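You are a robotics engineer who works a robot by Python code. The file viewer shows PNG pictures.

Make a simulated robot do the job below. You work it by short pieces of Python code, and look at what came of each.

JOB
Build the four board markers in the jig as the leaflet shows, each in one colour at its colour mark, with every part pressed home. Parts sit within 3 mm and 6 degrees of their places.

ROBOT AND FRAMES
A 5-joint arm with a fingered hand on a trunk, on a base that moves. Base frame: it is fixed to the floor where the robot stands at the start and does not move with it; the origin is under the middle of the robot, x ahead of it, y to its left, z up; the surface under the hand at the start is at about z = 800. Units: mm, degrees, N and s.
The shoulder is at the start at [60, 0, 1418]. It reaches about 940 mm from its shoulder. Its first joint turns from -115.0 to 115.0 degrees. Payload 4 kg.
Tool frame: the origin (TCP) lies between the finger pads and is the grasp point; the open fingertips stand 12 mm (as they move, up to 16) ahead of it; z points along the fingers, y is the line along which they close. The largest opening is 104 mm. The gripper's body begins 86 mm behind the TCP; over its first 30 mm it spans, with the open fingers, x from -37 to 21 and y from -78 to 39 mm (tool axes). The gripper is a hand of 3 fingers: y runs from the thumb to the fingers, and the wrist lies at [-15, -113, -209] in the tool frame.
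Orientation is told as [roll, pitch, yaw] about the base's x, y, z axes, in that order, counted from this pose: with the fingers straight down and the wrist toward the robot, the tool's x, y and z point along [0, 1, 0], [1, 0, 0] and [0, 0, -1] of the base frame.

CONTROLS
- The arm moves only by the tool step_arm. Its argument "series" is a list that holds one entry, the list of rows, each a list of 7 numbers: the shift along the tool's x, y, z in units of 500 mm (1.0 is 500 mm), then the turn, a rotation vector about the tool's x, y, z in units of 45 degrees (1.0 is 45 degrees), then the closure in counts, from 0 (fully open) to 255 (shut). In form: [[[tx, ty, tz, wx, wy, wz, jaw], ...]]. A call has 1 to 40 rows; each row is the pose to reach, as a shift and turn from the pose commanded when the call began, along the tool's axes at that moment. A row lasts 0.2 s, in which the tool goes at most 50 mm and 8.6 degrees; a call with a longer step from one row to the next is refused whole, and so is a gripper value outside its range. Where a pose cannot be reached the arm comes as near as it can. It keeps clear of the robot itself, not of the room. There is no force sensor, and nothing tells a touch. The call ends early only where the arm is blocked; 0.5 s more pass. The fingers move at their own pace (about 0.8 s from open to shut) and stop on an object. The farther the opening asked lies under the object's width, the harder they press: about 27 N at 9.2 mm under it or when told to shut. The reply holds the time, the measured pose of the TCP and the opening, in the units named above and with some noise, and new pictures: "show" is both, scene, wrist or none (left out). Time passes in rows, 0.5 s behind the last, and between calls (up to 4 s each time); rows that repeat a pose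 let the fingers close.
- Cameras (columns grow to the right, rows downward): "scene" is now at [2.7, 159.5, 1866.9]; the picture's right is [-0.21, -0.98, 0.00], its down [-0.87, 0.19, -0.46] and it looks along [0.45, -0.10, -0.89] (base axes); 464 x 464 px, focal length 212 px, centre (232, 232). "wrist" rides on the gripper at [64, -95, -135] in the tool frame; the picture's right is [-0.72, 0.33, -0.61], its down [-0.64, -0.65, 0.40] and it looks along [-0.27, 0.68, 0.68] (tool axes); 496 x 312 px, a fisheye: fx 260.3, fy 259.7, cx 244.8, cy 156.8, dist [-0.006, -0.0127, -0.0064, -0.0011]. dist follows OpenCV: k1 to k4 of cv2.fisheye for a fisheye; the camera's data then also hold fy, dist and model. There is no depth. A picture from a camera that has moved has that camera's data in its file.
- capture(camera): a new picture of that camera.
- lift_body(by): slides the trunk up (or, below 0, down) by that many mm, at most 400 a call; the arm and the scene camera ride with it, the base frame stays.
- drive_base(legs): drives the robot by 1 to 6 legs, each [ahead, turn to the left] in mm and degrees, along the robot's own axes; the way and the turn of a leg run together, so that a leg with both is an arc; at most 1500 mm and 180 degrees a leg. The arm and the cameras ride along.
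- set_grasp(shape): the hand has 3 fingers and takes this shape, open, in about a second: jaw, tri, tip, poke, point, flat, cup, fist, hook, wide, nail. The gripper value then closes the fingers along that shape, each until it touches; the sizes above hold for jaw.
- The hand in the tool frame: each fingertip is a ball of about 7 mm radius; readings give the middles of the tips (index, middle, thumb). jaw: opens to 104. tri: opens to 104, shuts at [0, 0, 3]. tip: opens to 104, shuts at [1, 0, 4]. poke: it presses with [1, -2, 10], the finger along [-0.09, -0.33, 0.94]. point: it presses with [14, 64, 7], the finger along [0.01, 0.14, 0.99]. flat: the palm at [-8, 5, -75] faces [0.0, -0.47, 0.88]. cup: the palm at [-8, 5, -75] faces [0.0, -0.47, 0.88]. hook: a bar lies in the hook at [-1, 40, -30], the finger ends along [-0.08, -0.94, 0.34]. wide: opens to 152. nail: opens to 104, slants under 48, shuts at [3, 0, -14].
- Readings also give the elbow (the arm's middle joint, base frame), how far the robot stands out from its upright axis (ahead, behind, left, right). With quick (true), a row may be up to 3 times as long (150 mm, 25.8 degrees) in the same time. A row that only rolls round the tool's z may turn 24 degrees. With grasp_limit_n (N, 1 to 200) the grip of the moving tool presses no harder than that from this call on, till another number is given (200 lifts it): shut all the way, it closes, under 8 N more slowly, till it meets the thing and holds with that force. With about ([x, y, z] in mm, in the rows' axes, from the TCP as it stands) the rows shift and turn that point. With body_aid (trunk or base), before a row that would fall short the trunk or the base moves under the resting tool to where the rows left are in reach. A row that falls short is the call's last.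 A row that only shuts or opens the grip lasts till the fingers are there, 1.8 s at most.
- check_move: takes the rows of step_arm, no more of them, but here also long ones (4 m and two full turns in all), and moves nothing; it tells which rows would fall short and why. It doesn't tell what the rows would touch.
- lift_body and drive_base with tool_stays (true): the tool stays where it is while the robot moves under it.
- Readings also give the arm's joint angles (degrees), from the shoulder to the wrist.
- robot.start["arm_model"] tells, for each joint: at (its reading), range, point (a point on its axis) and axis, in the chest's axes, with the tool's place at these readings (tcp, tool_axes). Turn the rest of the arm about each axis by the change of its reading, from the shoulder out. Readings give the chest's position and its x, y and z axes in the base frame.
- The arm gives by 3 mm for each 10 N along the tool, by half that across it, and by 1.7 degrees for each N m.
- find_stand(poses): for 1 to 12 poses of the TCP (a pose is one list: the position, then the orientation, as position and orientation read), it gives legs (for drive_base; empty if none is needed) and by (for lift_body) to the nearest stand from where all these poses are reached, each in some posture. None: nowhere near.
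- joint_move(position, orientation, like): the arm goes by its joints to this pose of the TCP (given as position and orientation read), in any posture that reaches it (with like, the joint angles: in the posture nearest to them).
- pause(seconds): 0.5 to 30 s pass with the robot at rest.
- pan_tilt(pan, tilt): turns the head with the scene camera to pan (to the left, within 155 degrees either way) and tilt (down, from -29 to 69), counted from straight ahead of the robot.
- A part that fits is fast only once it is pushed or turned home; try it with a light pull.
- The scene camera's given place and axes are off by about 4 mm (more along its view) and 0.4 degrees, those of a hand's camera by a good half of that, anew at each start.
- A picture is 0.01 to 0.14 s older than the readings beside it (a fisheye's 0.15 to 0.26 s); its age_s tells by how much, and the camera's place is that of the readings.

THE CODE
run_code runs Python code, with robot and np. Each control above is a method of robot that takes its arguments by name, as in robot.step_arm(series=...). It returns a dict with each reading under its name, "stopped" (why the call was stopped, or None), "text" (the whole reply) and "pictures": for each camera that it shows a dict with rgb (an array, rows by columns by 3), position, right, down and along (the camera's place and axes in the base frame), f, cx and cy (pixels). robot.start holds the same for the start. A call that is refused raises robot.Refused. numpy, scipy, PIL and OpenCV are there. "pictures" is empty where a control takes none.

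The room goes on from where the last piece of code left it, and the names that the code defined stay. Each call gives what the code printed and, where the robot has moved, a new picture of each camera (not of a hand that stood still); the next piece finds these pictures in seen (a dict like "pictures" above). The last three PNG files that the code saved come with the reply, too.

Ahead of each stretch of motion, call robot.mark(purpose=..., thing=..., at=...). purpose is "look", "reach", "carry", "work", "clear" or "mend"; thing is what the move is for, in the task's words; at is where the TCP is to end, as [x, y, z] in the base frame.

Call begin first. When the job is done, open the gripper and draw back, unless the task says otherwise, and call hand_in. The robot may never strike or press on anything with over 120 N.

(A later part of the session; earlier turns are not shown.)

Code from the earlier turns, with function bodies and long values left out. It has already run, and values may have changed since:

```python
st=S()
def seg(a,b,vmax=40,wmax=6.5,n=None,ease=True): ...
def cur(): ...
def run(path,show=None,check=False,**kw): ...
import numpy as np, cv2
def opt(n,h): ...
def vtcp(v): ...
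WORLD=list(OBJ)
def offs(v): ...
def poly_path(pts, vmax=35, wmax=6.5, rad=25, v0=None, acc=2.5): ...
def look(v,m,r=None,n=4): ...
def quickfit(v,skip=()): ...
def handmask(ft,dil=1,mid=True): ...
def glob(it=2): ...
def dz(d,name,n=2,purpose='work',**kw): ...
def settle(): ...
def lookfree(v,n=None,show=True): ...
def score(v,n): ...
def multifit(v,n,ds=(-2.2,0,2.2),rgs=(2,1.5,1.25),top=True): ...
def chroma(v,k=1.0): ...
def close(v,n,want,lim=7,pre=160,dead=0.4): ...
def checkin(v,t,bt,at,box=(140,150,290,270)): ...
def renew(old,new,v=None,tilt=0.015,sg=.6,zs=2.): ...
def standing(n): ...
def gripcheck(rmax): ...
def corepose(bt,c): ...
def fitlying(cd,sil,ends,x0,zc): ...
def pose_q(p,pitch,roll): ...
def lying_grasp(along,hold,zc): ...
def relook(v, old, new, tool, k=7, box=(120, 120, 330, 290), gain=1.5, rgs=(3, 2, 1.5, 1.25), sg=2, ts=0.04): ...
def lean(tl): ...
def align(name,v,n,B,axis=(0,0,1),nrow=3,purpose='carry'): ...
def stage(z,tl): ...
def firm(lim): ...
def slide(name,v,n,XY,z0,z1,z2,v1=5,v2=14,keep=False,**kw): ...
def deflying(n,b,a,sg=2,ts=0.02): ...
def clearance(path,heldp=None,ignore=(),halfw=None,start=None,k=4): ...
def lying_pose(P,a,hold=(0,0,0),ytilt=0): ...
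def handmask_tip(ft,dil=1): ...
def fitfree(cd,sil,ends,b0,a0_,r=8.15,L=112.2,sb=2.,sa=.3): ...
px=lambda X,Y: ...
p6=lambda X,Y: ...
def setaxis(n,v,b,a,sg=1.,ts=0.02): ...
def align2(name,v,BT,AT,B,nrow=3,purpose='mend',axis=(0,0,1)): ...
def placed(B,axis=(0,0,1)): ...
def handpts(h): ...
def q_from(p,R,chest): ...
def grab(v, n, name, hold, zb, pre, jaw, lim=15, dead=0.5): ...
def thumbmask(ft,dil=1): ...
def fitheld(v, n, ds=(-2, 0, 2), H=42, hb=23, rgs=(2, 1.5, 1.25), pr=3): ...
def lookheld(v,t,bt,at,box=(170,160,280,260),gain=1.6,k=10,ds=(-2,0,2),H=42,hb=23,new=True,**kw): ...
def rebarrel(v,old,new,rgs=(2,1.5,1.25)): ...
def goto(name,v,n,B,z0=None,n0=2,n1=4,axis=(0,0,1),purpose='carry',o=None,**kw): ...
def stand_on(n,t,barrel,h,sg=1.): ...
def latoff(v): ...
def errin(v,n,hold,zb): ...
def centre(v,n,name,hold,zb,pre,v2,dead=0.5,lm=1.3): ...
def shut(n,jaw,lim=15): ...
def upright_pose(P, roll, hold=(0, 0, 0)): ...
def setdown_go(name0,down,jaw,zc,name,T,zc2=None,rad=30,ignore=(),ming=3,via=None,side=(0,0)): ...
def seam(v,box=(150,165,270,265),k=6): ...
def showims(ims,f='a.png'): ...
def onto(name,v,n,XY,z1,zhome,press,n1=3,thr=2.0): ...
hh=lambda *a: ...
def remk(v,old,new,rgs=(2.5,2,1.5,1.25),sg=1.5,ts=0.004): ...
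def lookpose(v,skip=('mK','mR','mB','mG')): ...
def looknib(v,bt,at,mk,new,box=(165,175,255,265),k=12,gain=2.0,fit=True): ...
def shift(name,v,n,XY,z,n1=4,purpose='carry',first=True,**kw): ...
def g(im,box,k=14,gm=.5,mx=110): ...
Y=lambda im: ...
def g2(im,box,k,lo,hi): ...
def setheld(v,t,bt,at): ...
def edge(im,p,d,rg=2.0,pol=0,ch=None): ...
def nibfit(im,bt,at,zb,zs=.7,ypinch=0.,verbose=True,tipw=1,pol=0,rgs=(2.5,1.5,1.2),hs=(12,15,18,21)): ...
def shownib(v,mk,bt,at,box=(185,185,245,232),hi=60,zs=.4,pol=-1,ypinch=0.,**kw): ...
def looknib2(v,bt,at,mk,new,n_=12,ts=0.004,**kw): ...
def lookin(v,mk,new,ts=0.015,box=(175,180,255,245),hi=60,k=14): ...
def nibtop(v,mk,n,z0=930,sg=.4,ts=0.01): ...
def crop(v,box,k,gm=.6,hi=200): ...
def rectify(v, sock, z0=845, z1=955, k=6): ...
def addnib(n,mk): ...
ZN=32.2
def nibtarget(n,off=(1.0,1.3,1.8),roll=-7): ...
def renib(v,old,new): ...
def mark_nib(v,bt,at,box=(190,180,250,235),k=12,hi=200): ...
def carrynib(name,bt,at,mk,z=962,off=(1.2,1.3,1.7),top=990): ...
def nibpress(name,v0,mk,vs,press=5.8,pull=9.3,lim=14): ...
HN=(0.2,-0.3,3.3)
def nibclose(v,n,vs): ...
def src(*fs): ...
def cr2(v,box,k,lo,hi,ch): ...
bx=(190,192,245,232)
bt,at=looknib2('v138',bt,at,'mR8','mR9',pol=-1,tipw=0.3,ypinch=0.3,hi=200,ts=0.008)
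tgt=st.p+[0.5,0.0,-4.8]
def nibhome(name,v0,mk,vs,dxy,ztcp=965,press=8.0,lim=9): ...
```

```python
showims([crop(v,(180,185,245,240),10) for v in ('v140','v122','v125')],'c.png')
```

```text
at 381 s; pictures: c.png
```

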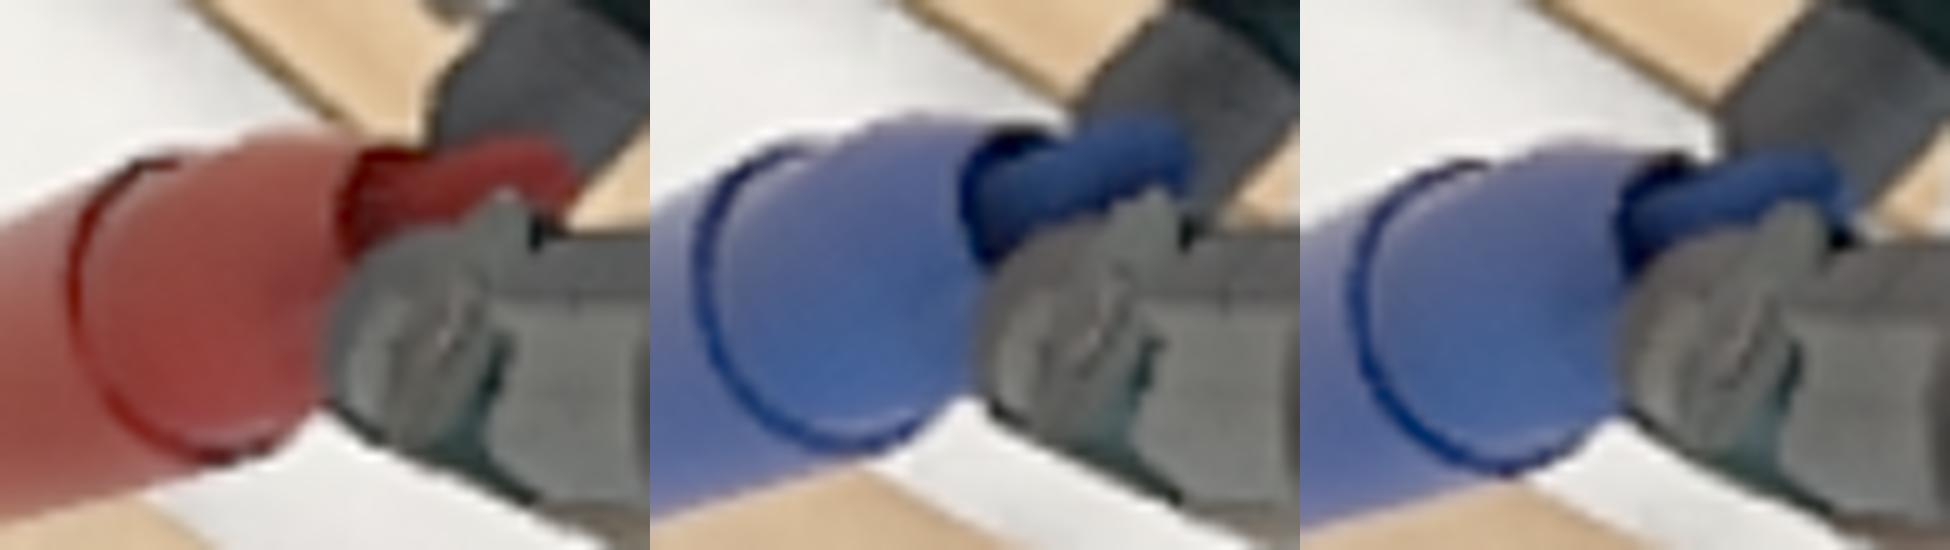

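```python
dz(8.5,'red nib',n=3); settle(); look('v141',handmask(st.last['fingertips']),n=8); quickfit('v141',[m for m in WORLD if m[0]=='m']); print('tcp',vtcp('v141')[0].round(1))
showims([rectify(v,'mR9',k=7) for v in ('v139','v140','v141')],'b.png'); showims([crop(v,(180,185,245,240),11) for v in ('v140','v141')])
```

```text
{'time_s': 382.5, 'position': [426.0, 21.7, 964.7], 'orientation': [-3.8, -0.2, 6.6], 'width': 4.8, 'joint angles': [-1.5, 64.4, 0.0, 118.5, 0.0, -40.2, -6.4], 'chest position': [-88.7, -0.2, 1417.9], 'stopped': None}
  err [-0.  -0.5  0.7] [ 0.2 -0.1 -0. ]
[[1.4, 8.5, 3.7], [-8.7, -3.8, -53.5], [1.1, -9.9, 3.2]]
settled 383.0 [426.0, 21.7, 964.6] [-3.9, -0.1, 6.6] 4.6 [[1.4, 8.5, 3.7], [-8.7, -3.8, -53.5], [0.0, -10.0, 3.4]]
{'v141': 0.2}
v141 dpose [-0.08, 0.63, 0.17] [-0.01 -0.03 -0.04] offs [-0.07  0.98  1.47]
tcp [425.9  23.1 965.4]
at 383 s; pictures: scene, wrist, b.png, a.png
```

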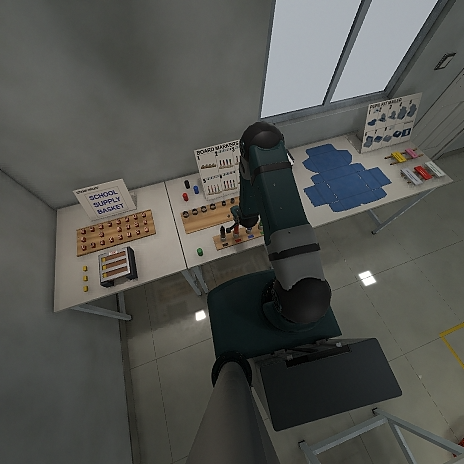

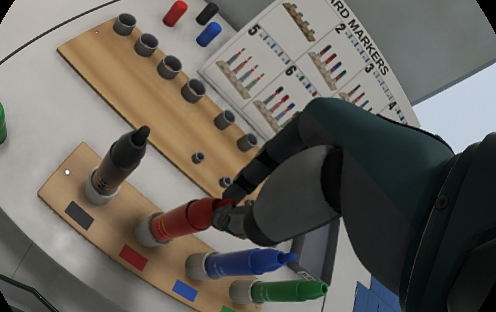

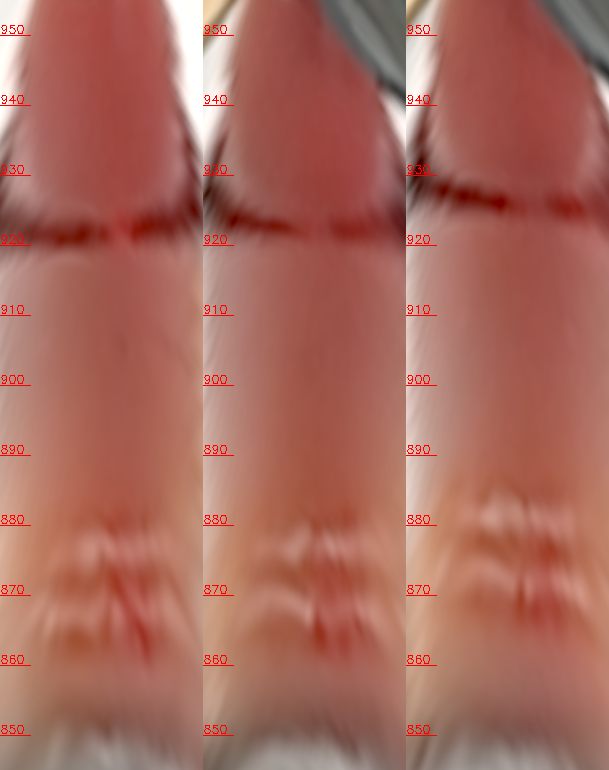

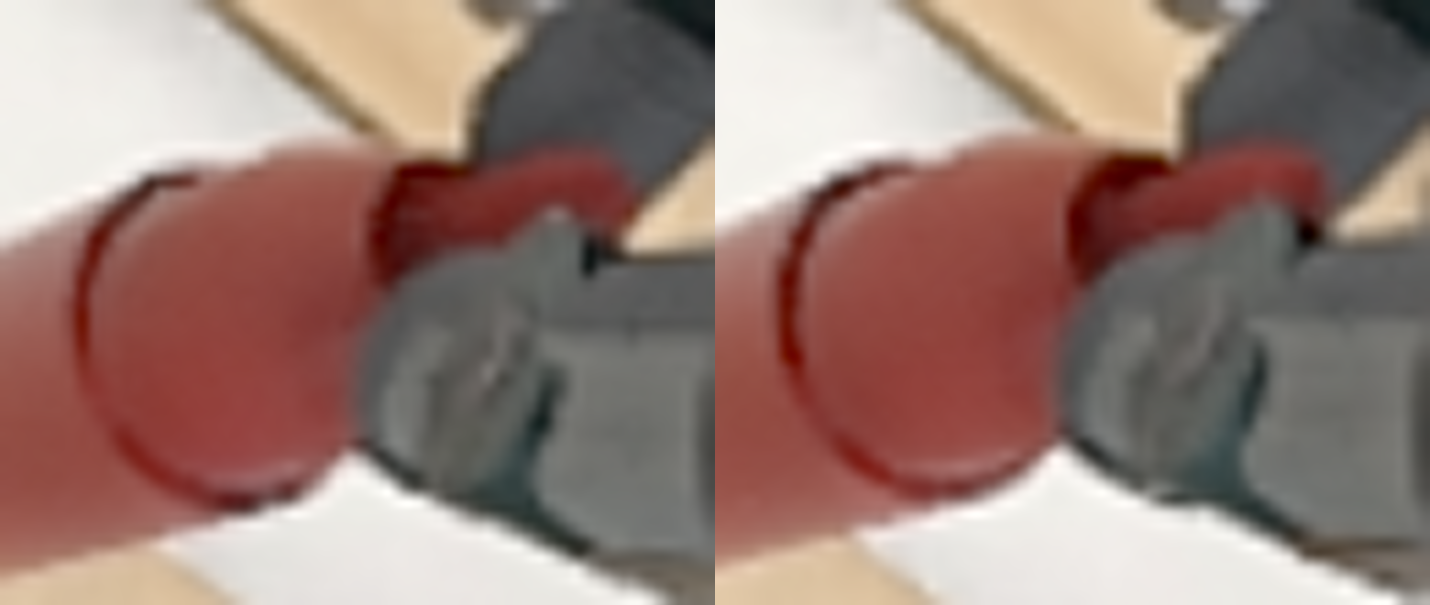

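```python
T=nibtarget('nG',off=(0.3,1.3,1.5)); print(T)
setdown_go('red nib',4.6,205,992,'green nib',T,zc2=905,rad=[16,40],ignore=('mR9','nG','hnG'),side=(0.3,0.5),via=(np.array([500,-30,985.]),st.pitch,st.roll,205)) if False else None
# dry check of the path
p0=st.p+[0.3,0.5,-4.6]
pts=[(p0+[0,0,1],st.pitch,st.roll,205),(np.r_[p0[:2],998],st.pitch,st.roll,205),(np.r_[T[0][:2],935],T[1],T[2],205),T]
path=poly_path(pts,vmax=40,rad=[20,60],acc=3.5); clearance([(x[0]+[1,1.3,1.5],)+x[1:] for x in path],ignore=('mR9','nG','hnG'),start=pts[0]); print(len(path)); print(np.round([x[0] for x in path]))
```

```text
(array([ 579.02930075, -126.8866671 ,  839.05085289]), np.float64(142.79202837219378), -7, 205)
gaps [('jnB2', 24.8, 'hand7', [482.0, -29.0, 977.0]), ('mB5', 27.3, 'hand7', [482.0, -29.0, 977.0]), ('mG', 34.1, 'hand15', [580.0, -126.0, 841.0]), ('hnR', 42.4, 'hand7', [580.0, -126.0, 841.0])]
12
[[ 426.   23.  966.]
 [ 427.   22.  983.]
 [ 442.    8.  992.]
 [ 467.  -18.  981.]
 [ 494.  -44.  970.]
 [ 521.  -70.  959.]
 [ 547.  -96.  947.]
 [ 569. -117.  924.]
 [ 578. -126.  889.]
 [ 579. -127.  861.]
 [ 579. -127.  845.]
 [ 579. -127.  839.]]
at 383 s; pictures: none, as the robot has not moved
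```

```python
setdown_go('red nib',4.6,205,998,'green nib',T,zc2=935,rad=[20,60],ignore=('mR9','nG','hnG'),side=(0.3,0.5))
addnib('jnR2','mR9')
lookfree('v142',None,False); renib('v142','nG','nG2'); d,bt,at=errin('v142','nG2',HN,ZN); print(d,bt,at,offs('v142'),latoff('v142')[0])
```

```text
gaps [('jnB2', 24.8, 'hand7', [482.0, -29.0, 977.0]), ('mB5', 27.3, 'hand7', [482.0, -29.0, 977.0]), ('mG', 34.1, 'hand15', [580.0, -126.0, 841.0]), ('hnR', 42.4, 'hand7', [580.0, -126.0, 841.0])]
12
{'time_s': 383.9, 'position': [426.4, 23.2, 960.6], 'orientation': [-3.8, -0.1, 6.6], 'width': 4.7, 'joint angles': [-1.7, 65.2, 0.0, 117.9, 0.0, -40.3, -6.3], 'chest position': [-88.6, -0.2, 1417.9], 'stopped': None}
  err [0.1 0.5 1.2] [ 0.2  0.  -0.1]
{'time_s': 385.4, 'position': [427.3, 23.8, 963.6], 'orientation': [-3.8, -0.1, 6.6], 'width': 17.7, 'joint angles': [-1.7, 65.0, 0.0, 118.0, 0.0, -40.3, -6.3], 'chest position': [-88.7, -0.2, 1417.9], 'stopped': None}
  err [1.  1.1 3.2] [ 0.2  0.  -0.1]
{'time_s': 388.0, 'position': [580.9, -126.6, 840.8], 'orientation': [-4.0, -0.1, -7.2], 'width': 18.6, 'joint angles': [12.7, 93.1, 0.0, 63.9, 0.0, -14.2, -6.8], 'chest position': [-88.6, -0.4, 1417.9], 'stopped': None}
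  err [1.9 0.3 1.7] [ 0.2 -0.1  0.1]
settled 388.5 [581.0, -126.4, 841.2] [-4.0, -0.2, -7.2] 18.6 [[0.3, 18.8, 4.0], [-7.4, -4.3, -48.2], [-0.1, -18.4, 3.0]]
{'v142': 0.2}
v142 dpose [-0.84, 0.04, -0.13] [-0.05  0.02 -0.14] offs [2.33 0.95 2.63]
nG2 [ 579.3 -125.5  808.2] [-0. -0.] 0.24 0.23
[ 0.16296945 -1.82099291  1.13867563] [ 2.47704362 -2.21831511 33.33867563] [-0.07020439  0.00323189 -0.99752739] [2.33347307 0.95114772 2.63196705] 1.4108818387700692
at 389 s; pictures: scene, wrist, a.png
```

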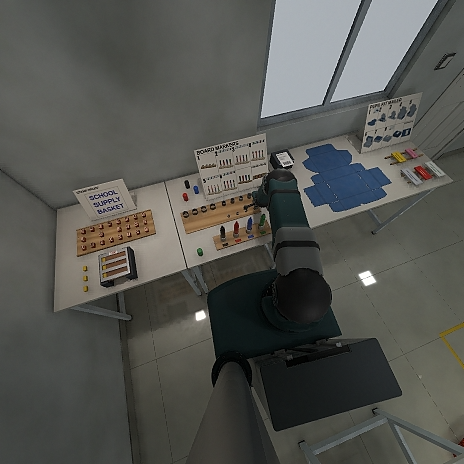

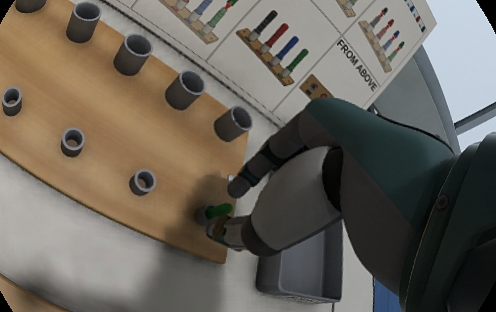

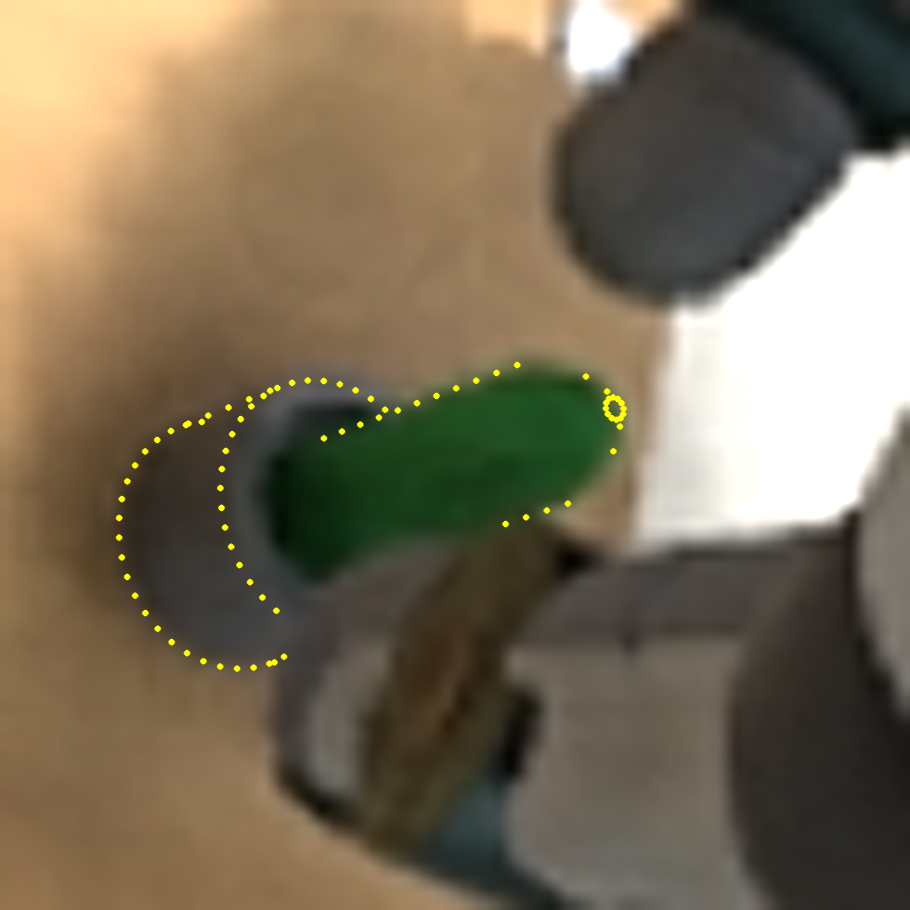

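```python
w=st.R@np.array([0,-1.3,0.9]); tgt=st.p+w; robot.mark(purpose='reach',thing='green nib',at=tgt.tolist()); run([(tgt,st.pitch,st.roll,212)]*2)
lookfree('v143',None,False); renib('v143','nG2','nG3'); d,bt,at=errin('v143','nG3',HN,ZN); print(d,bt,at,offs('v143'),latoff('v143')[0])
```

```text
{'time_s': 389.0, 'position': [578.9, -126.7, 840.5], 'orientation': [-4.0, -0.2, -7.2], 'width': 16.6, 'joint angles': [12.6, 93.1, 0.0, 64.1, 0.0, -14.5, -6.8], 'chest position': [-88.7, -0.3, 1417.9], 'stopped': None}
  err [1.2 0.1 2.3] [ 0.2 -0.2  0.1]
settled 389.5 [578.9, -126.7, 840.6] [-4.0, -0.2, -7.2] 16.1 [[-0.1, 15.6, 4.0], [-7.4, -4.3, -48.2], [-0.2, -16.9, 2.7]]
{'v143': 0.19}
v143 dpose [0.15, 0.48, -0.09] [-0.   -0.04 -0.08] offs [2.62 1.13 2.5 ]
nG3 [ 579.1 -125.4  808.2] [0. 0.] 0.23 0.22
[ 0.12842609 -0.95720951  0.12188062] [ 2.34533988 -1.34788933 32.32188062] [-0.06932876  0.003117   -0.997589  ] [2.62101276 1.13041541 2.50290304] 1.6461137694345191
at 390 s; pictures: scene, wrist, a.png
```

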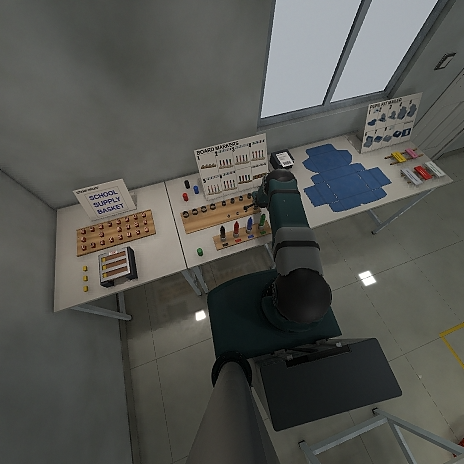

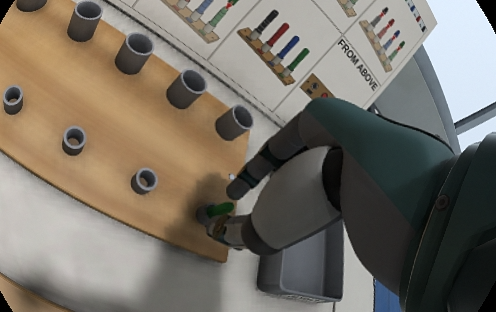

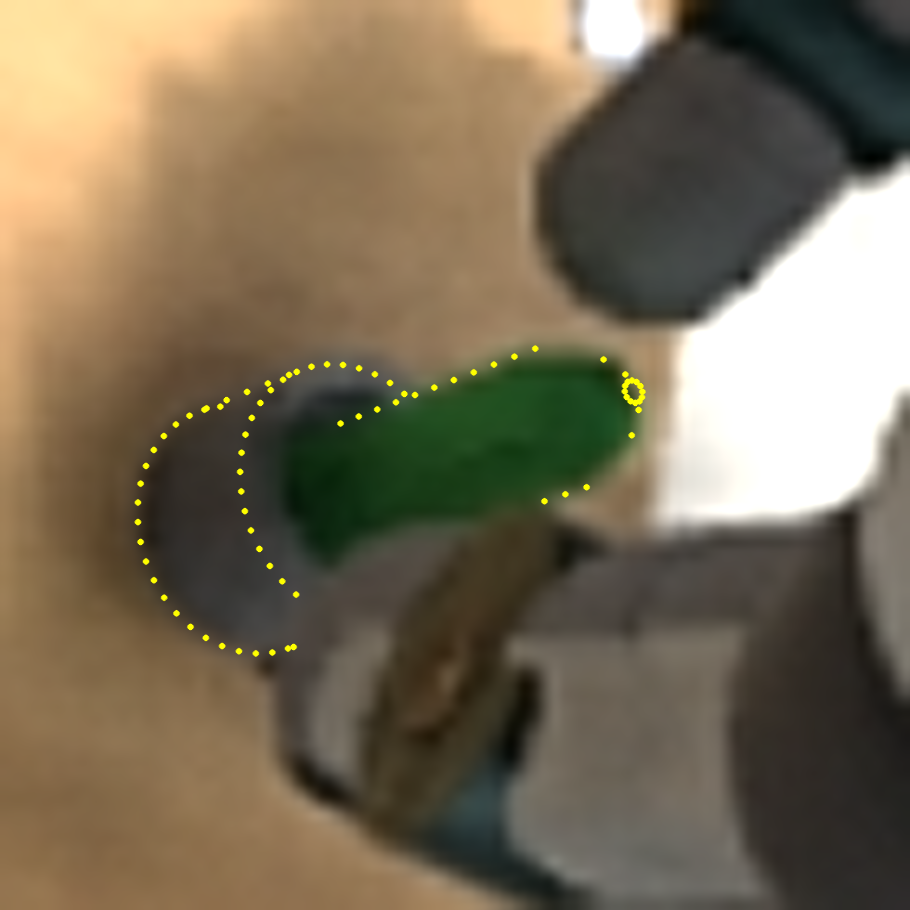

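```python
w=st.R@np.array([0,-0.6,0.0]); tgt=st.p+w; robot.mark(purpose='reach',thing='green nib',at=tgt.tolist())
r=run([(tgt,st.pitch,st.roll,222),(tgt,st.pitch,st.roll,246),(tgt,st.pitch,st.roll,246),(tgt,st.pitch,st.roll,246)],grasp_limit_n=7); WORLD.remove('nG3'); settle(); look('v144',handmask(st.last['fingertips'])); quickfit('v144')
d,bt,at=errin('v144','nG3',HN,ZN); print(d,bt,at)
showims([mark_nib('v144',bt,at),mark_nib('v130',np.array([2.3,-0.3,32.2]),at)])
```

```text
{'time_s': 391.4, 'position': [578.0, -126.2, 840.8], 'orientation': [-4.0, -0.2, -7.2], 'width': 3.8, 'joint angles': [12.6, 92.9, 0.0, 64.7, 0.0, -14.9, -6.8], 'chest position': [-88.6, -0.3, 1417.9], 'stopped': None}
  err [0.9 0.5 2.6] [ 0.2 -0.2  0.1]
settled 391.9 [578.1, -126.2, 840.9] [-4.0, -0.2, -7.2] 2.7 [[0.7, 8.7, 4.6], [-9.5, -3.7, -52.7], [0.3, -11.1, 3.2]]
{'v144': 0.19}
v144 dpose [-0.14, 0.07, -0.1] [-0.06 -0.04 -0.13] offs [1.45 1.58 2.39]
[-0.16673776  0.86365713  0.03972698] [ 2.05529651  0.45574643 32.23972698] [-0.06970013  0.00371971 -0.99756105]
at 392 s; pictures: scene, wrist, a.png
```

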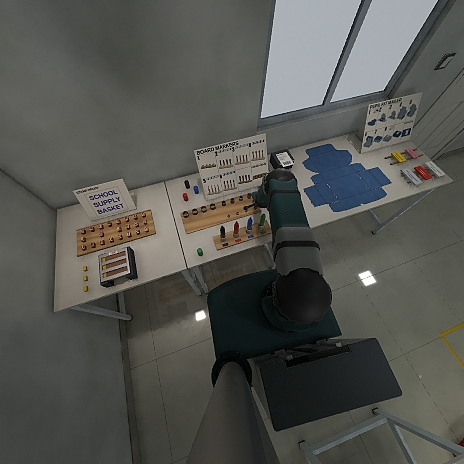

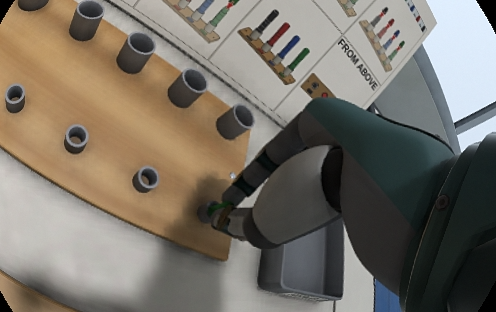

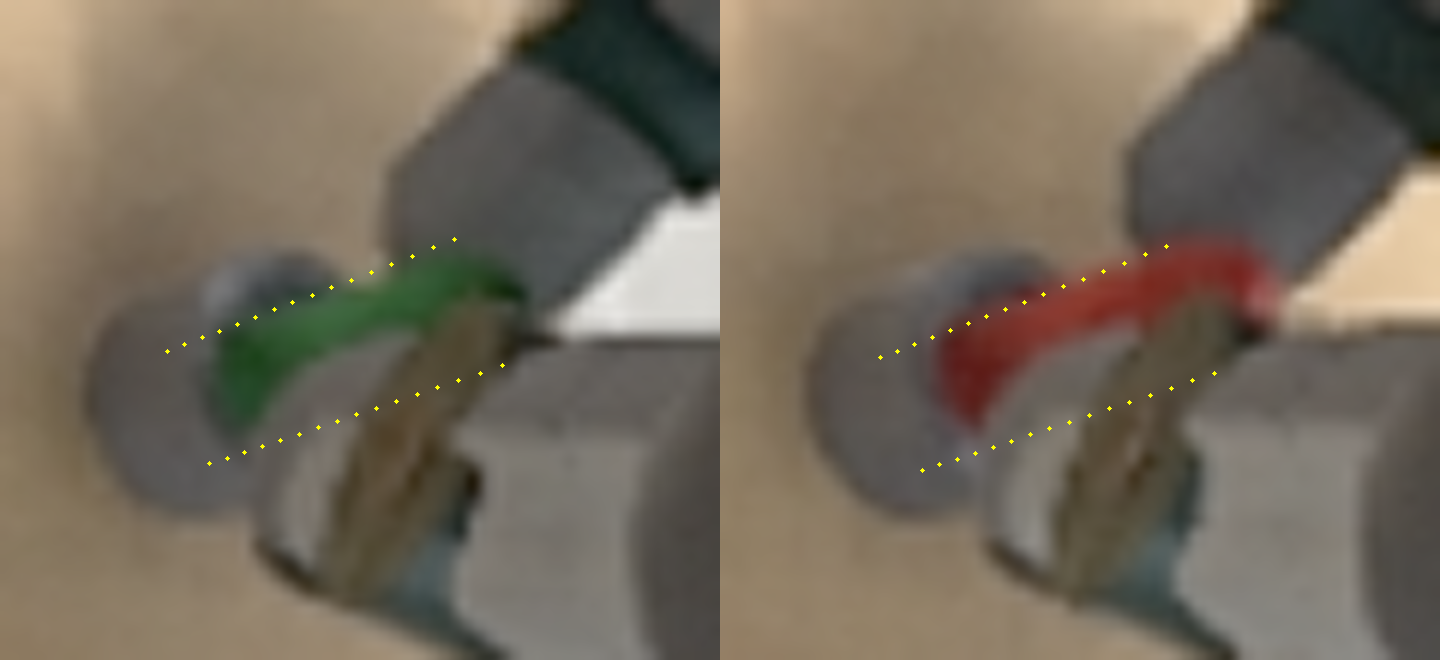

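```python
bt=np.array([2.2,-0.2,32.2]); 
carrynib('green nib',bt,at,'mG',z=961,off=(0.6,0.6,1.7)); settle()
bt,at=looknib2('v145',bt,at,'mG','mG2',pol=0,tipw=0.5,ypinch=-0.5,hi=200)
print(vtcp('v145')[0],offs('v145'),bt,at)
```

```text
gaps [('mG', 10.3, 'part', [445.0, -125.0, 992.0]), ('jnB2', 32.3, 'hand16', [577.0, -127.0, 849.0]), ('mB5', 32.7, 'hand16', [577.0, -127.0, 849.0]), ('mG', 37.4, 'hand15', [577.0, -127.0, 849.0])]
{'time_s': 395.4, 'position': [444.3, -125.7, 993.6], 'orientation': [-3.9, -0.2, -10.9], 'width': 2.5, 'joint angles': [15.9, 60.2, 0.0, 115.7, 0.0, -33.4, -6.5], 'chest position': [-88.8, -0.3, 1417.9], 'stopped': None}
  err [-0.8 -0.6  2. ] [ 0.1 -0.  -0. ]
settled 395.9 [444.4, -125.7, 993.4] [-3.9, -0.2, -10.9] 3.8 [[1.4, 8.2, 3.0], [-8.7, -3.3, -49.1], [0.9, -10.8, 2.8]]
{'v145': 0.22}
v145 dpose [-0.18, 0.04, 0.66] [ 0.01 -0.06 -0.06] offs [0.14 1.22 2.35]
mG2 [ 445.8 -124.1  812.6] [-0.1  0. ] 0.37 0.38
mG2 top [ 445.7  -124.09  948.99]
res [ 0.4 -0.1  0.  -0.   0.  -0.6  0.4 -0.1 -0.4  0.   0.3 -0.   0.  -0. ] base [ 1.55 -1.74 32.2 ] tilt [-2.7  2.4] pinch [ 0.17 -0.5 ]
nib end [ 443.57 -124.18  961.69] world tilt [2.3 0.6] err [-2.14 -0.09 12.7 ]
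[ 445.2174591  -123.90117945  993.92974364] [0.1352484  1.21931462 2.35489902] [ 1.54535799 -1.73753111 32.20016145] [-0.04756892  0.04270177 -0.99795479]
at 396 s; pictures: scene, wrist, a.png
```

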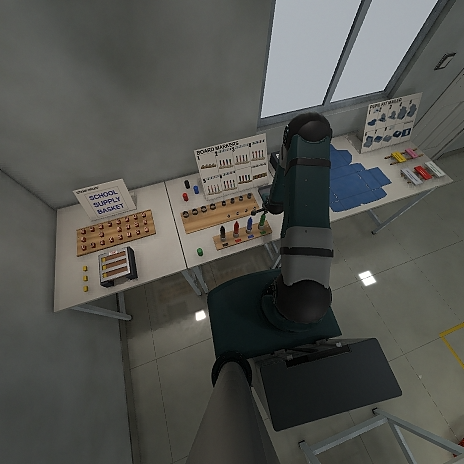

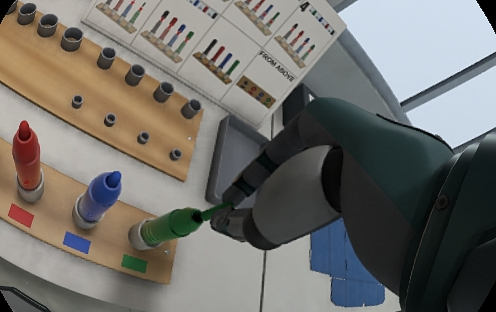

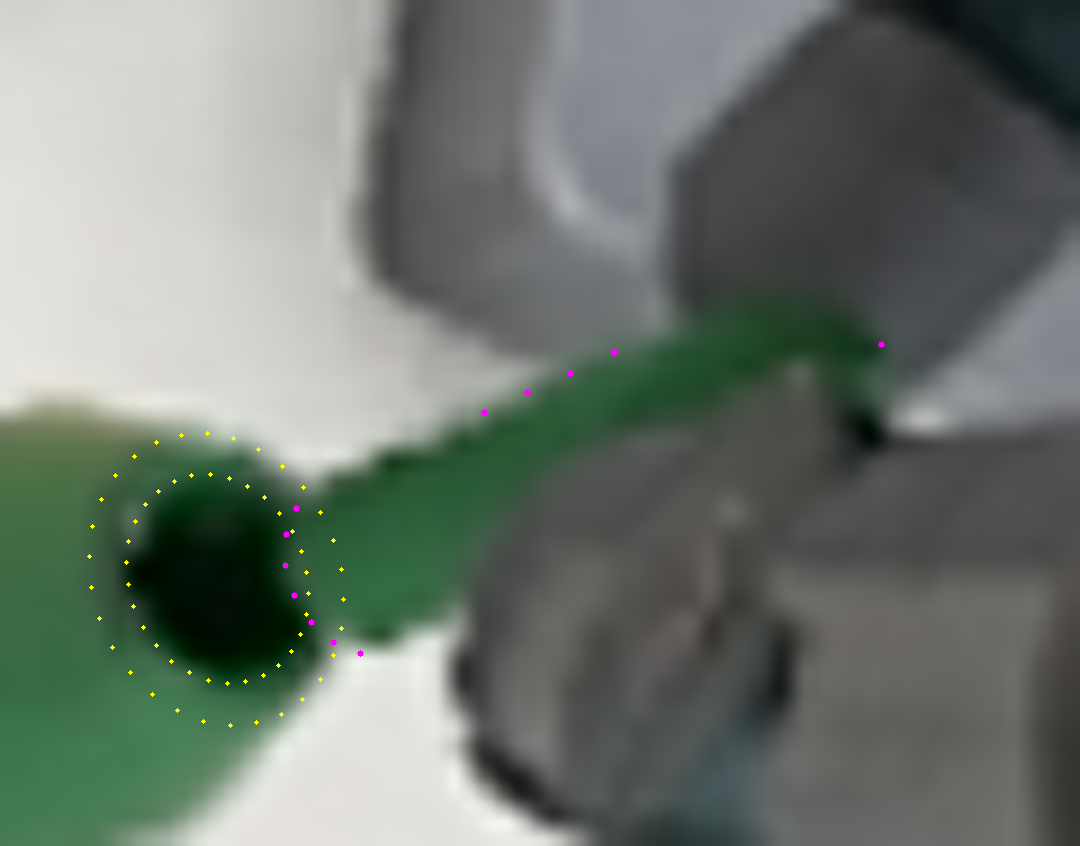

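```python
tgt=st.p+[1.7,-0.3,-10.7]; robot.mark(purpose='carry',thing='green nib',at=tgt.tolist())
run(seg(cur(),(tgt,)+cur()[1:],n=3)); settle()
bt,at=looknib2('v146',bt,at,'mG2','mG3',pol=-1,tipw=0.3,ypinch=-0.5,hi=200)
print(vtcp('v146')[0],offs('v146'),bt,at)
showims([cr2('v138',bx,12,10,160,0),cr2('v146',bx,12,5,120,1)],'b.png')
```

```text
{'time_s': 396.9, 'position': [446.5, -125.6, 983.9], 'orientation': [-4.0, -0.3, -10.8], 'width': 0.5, 'joint angles': [16.0, 62.1, 0.0, 114.1, 0.0, -33.7, -6.5], 'chest position': [-88.7, -0.4, 1417.9], 'stopped': None}
  err [-0.3 -0.2  3. ] [-0.  -0.1  0.1]
settled 397.4 [446.5, -125.5, 983.9] [-4.0, -0.3, -10.8] 1.4 [[0.8, 7.9, 3.8], [-8.7, -3.3, -49.1], [-0.3, -11.0, 3.9]]
{'v146': 0.22}
v146 dpose [-0.09, 0.02, 0.07] [-0.02 -0.1  -0.07] offs [0.04 0.42 2.92]
mG3 [ 445.6 -124.   812.6] [-0.  0.] 0.37 0.38
mG3 top [ 445.51 -123.96  948.99]
res [-0.4  0.2  0.5  0.  -0.2 -0.3  0.  -0.1 -0.1 -0.1  0.5  0.3  0.1 -0.1] base [ 1.52 -0.28 32.32] tilt [-3.2 -0.8] pinch [-0.11 -0.7 ]
nib end [ 446.64 -125.63  951.44] world tilt [-1.1  0.9] err [ 1.13 -1.67  2.45]
[ 446.82602633 -124.99997297  983.79161206] [0.04381563 0.42052109 2.91676744] [ 1.52138972 -0.27538021 32.31760952] [-0.05612743 -0.01455154 -0.99831757]
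at 397 s; pictures: scene, wrist, a.png, b.png
```

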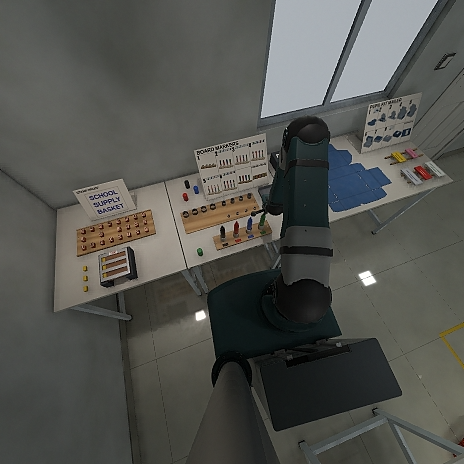

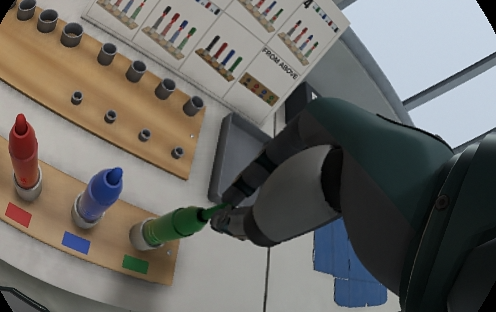

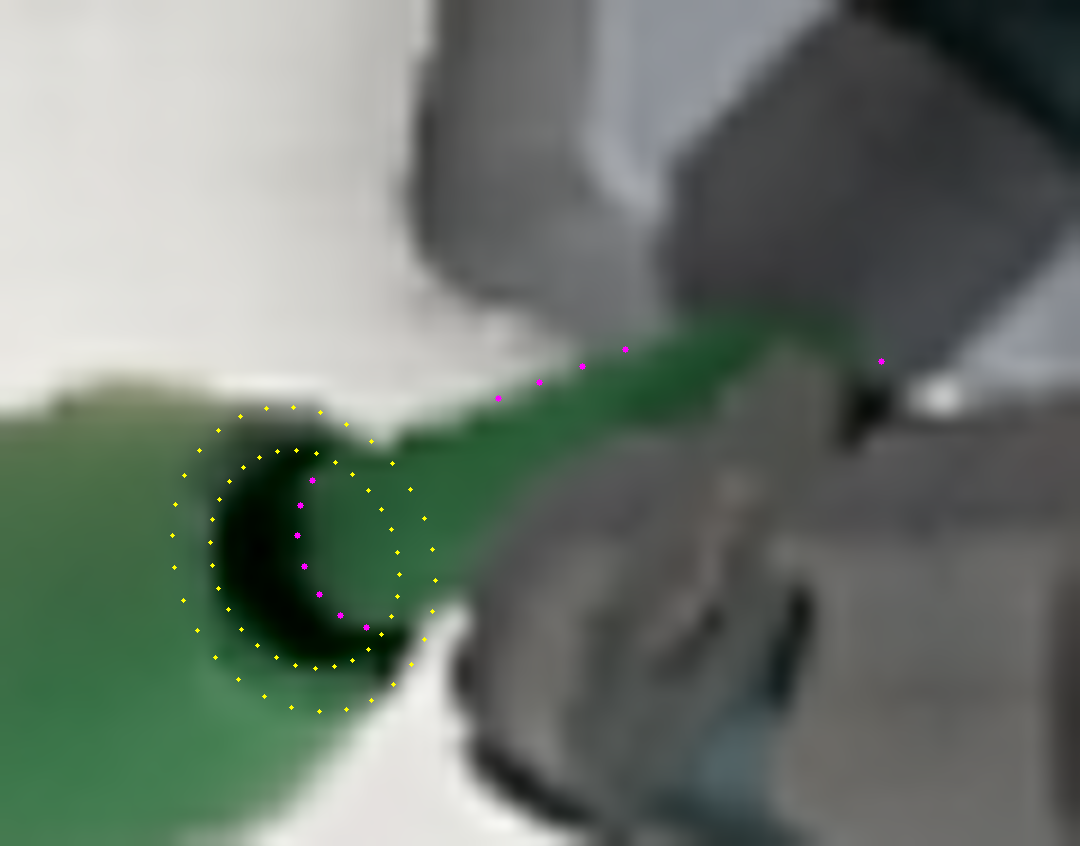

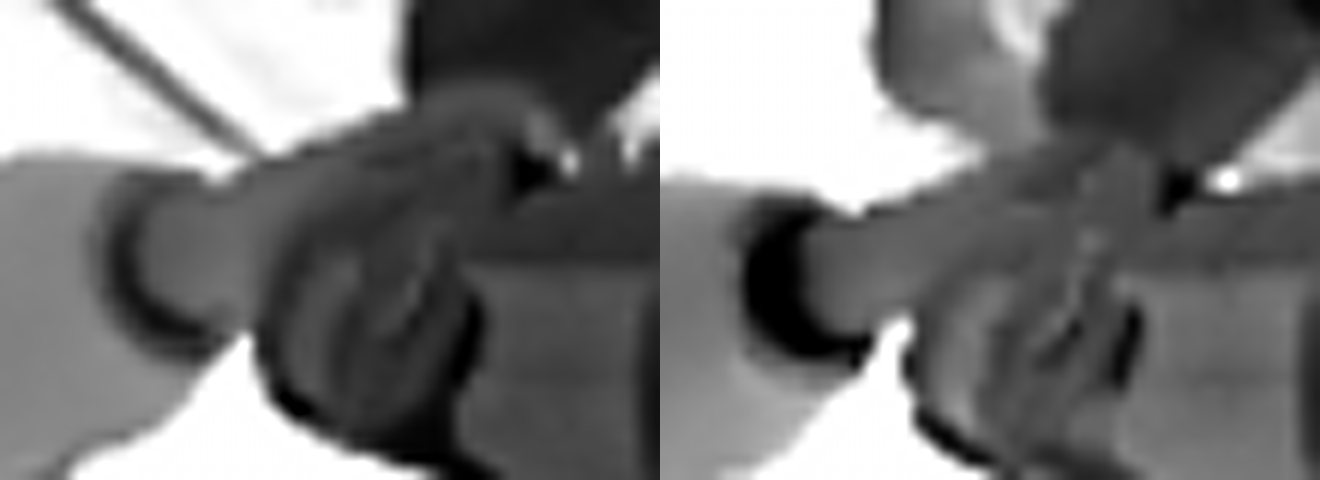

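```python
tgt=st.p+[-0.9,1.3,-0.3]; robot.mark(purpose='carry',thing='green nib',at=tgt.tolist())
run([(tgt,)+cur()[1:]]); settle()
bt,at=looknib2('v147',bt,at,'mG3','mG4',pol=-1,tipw=0.,ypinch=-0.7,hi=200)
print(vtcp('v147')[0],offs('v147'),bt,at)
showims([cr2('v138',bx,12,10,160,0),cr2('v146',bx,12,5,120,1),cr2('v147',bx,12,5,120,1)],'b.png')
```

```text
{'time_s': 397.8, 'position': [446.1, -124.1, 983.6], 'orientation': [-3.9, -0.3, -10.8], 'width': 1.4, 'joint angles': [15.9, 62.0, 0.0, 114.4, 0.0, -33.9, -6.4], 'chest position': [-88.7, -0.3, 1417.9], 'stopped': None}
  err [0.2 0.  3. ] [ 0.1 -0.1 -0.1]
settled 398.3 [446.2, -124.1, 983.7] [-3.9, -0.3, -10.8] 1.4 [[0.8, 7.9, 3.8], [-8.5, -3.7, -47.4], [-0.3, -11.0, 3.9]]
{'v147': 0.22}
v147 dpose [-0.85, 0.12, 0.17] [ 0.02  0.06 -0.06] offs [0.5  0.26 3.33]
mG4 [ 445.9 -124.3  812.6] [0. 0.] 0.37 0.37
mG4 top [ 445.97 -124.2   948.99]
res [-0.2 -0.1  0.2  0.1 -0.  -0.  -0.1  0.   0.1 -0.2  0.1  0.  -0.   0. ] base [ 1.55  0.39 32.3 ] tilt [-2.9 -2.1] pinch [ 0.08 -0.68]
nib end [ 446.82 -124.54  951.58] world tilt [-2.2  1.3] err [ 0.85 -0.34  2.59]
[ 446.38627896 -123.86005578  983.90769678] [0.50406826 0.26043828 3.33285216] [ 1.55426837  0.38920674 32.29941572] [-0.05068479 -0.03678677 -0.99803697]
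at 398 s; pictures: scene, wrist, a.png, b.png
```

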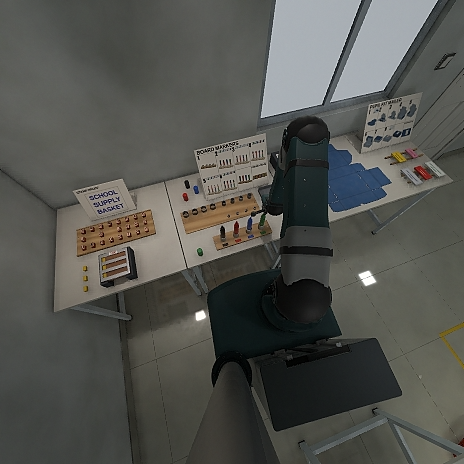

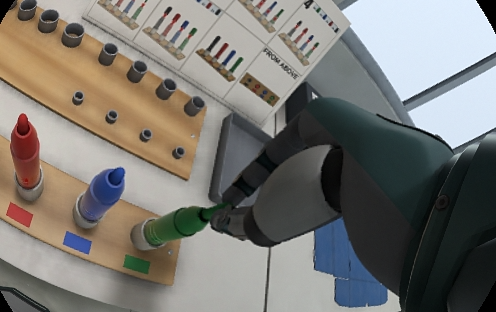

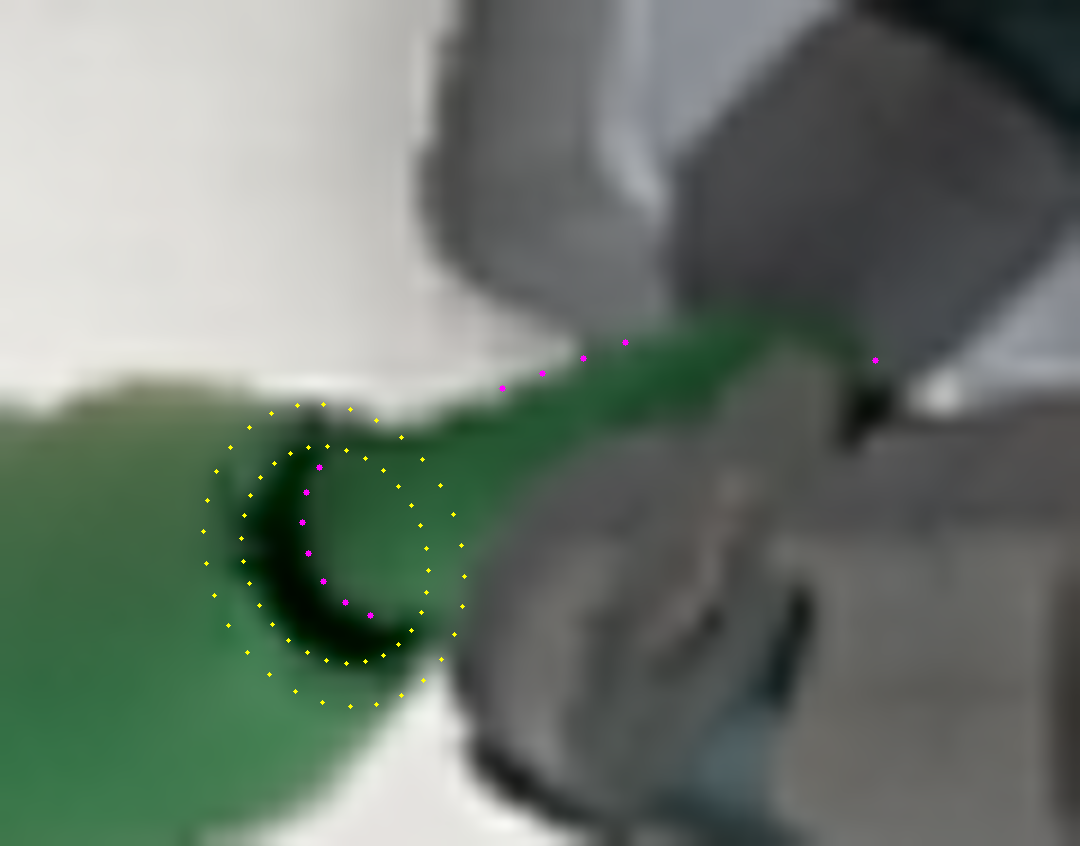

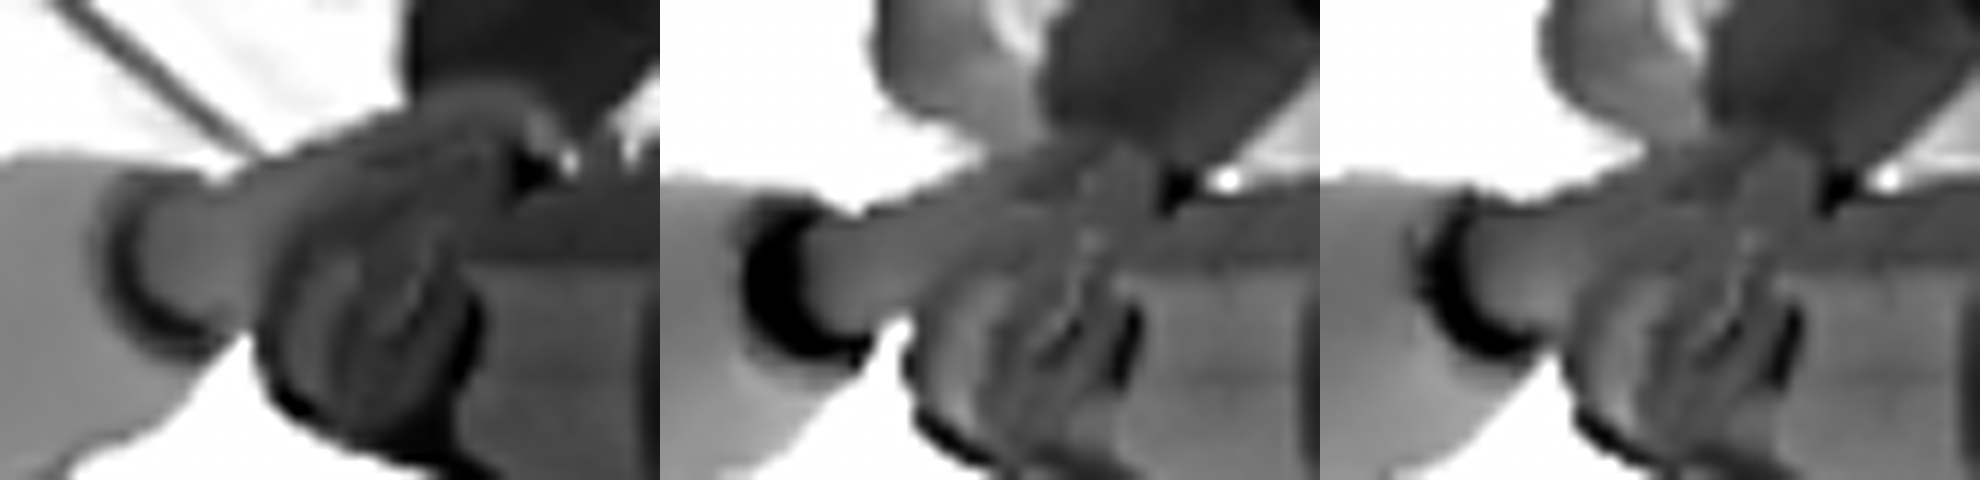

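```python
tgt=st.p+[-0.2,0.0,-5.5]; robot.mark(purpose='carry',thing='green nib',at=tgt.tolist())
run([(st.p+[-0.2,0,-2.0],st.pitch,st.roll,st.jaw),(tgt,st.pitch,st.roll,st.jaw)]); settle()
look('v148',handmask(st.last['fingertips']),n=12); quickfit('v148',[m for m in WORLD if m[0]=='m'])
print(vtcp('v148')[0],offs('v148'))
showims([cr2(v,bx,12,5,120,1) for v in ('v146','v147','v148')],'b.png')
showims([crop(v,bx,12) for v in ('v139','v147','v148')],'a.png')
```

```text
{'time_s': 399.1, 'position': [446.1, -124.6, 976.8], 'orientation': [-3.9, -0.3, -10.8], 'width': 1.4, 'joint angles': [15.8, 63.2, 0.0, 113.6, 0.0, -34.2, -6.4], 'chest position': [-88.7, -0.3, 1417.9], 'stopped': None}
  err [ 0.4 -0.5  1.7] [ 0.1 -0.1 -0.1]
settled 399.6 [446.0, -124.7, 976.8] [-3.9, -0.3, -10.8] 1.4 [[0.8, 7.9, 3.8], [-8.5, -3.7, -47.4], [-0.3, -11.0, 3.9]]
{'v148': 0.22}
v148 dpose [-0.32, 0.29, 0.08] [ 0.04 -0.01 -0.08] offs [1.01 0.73 2.11]
[ 446.68795456 -123.39402175  977.18275148] [1.00574386 0.72647231 2.10790686]
at 400 s; pictures: scene, wrist, b.png, a.png
```

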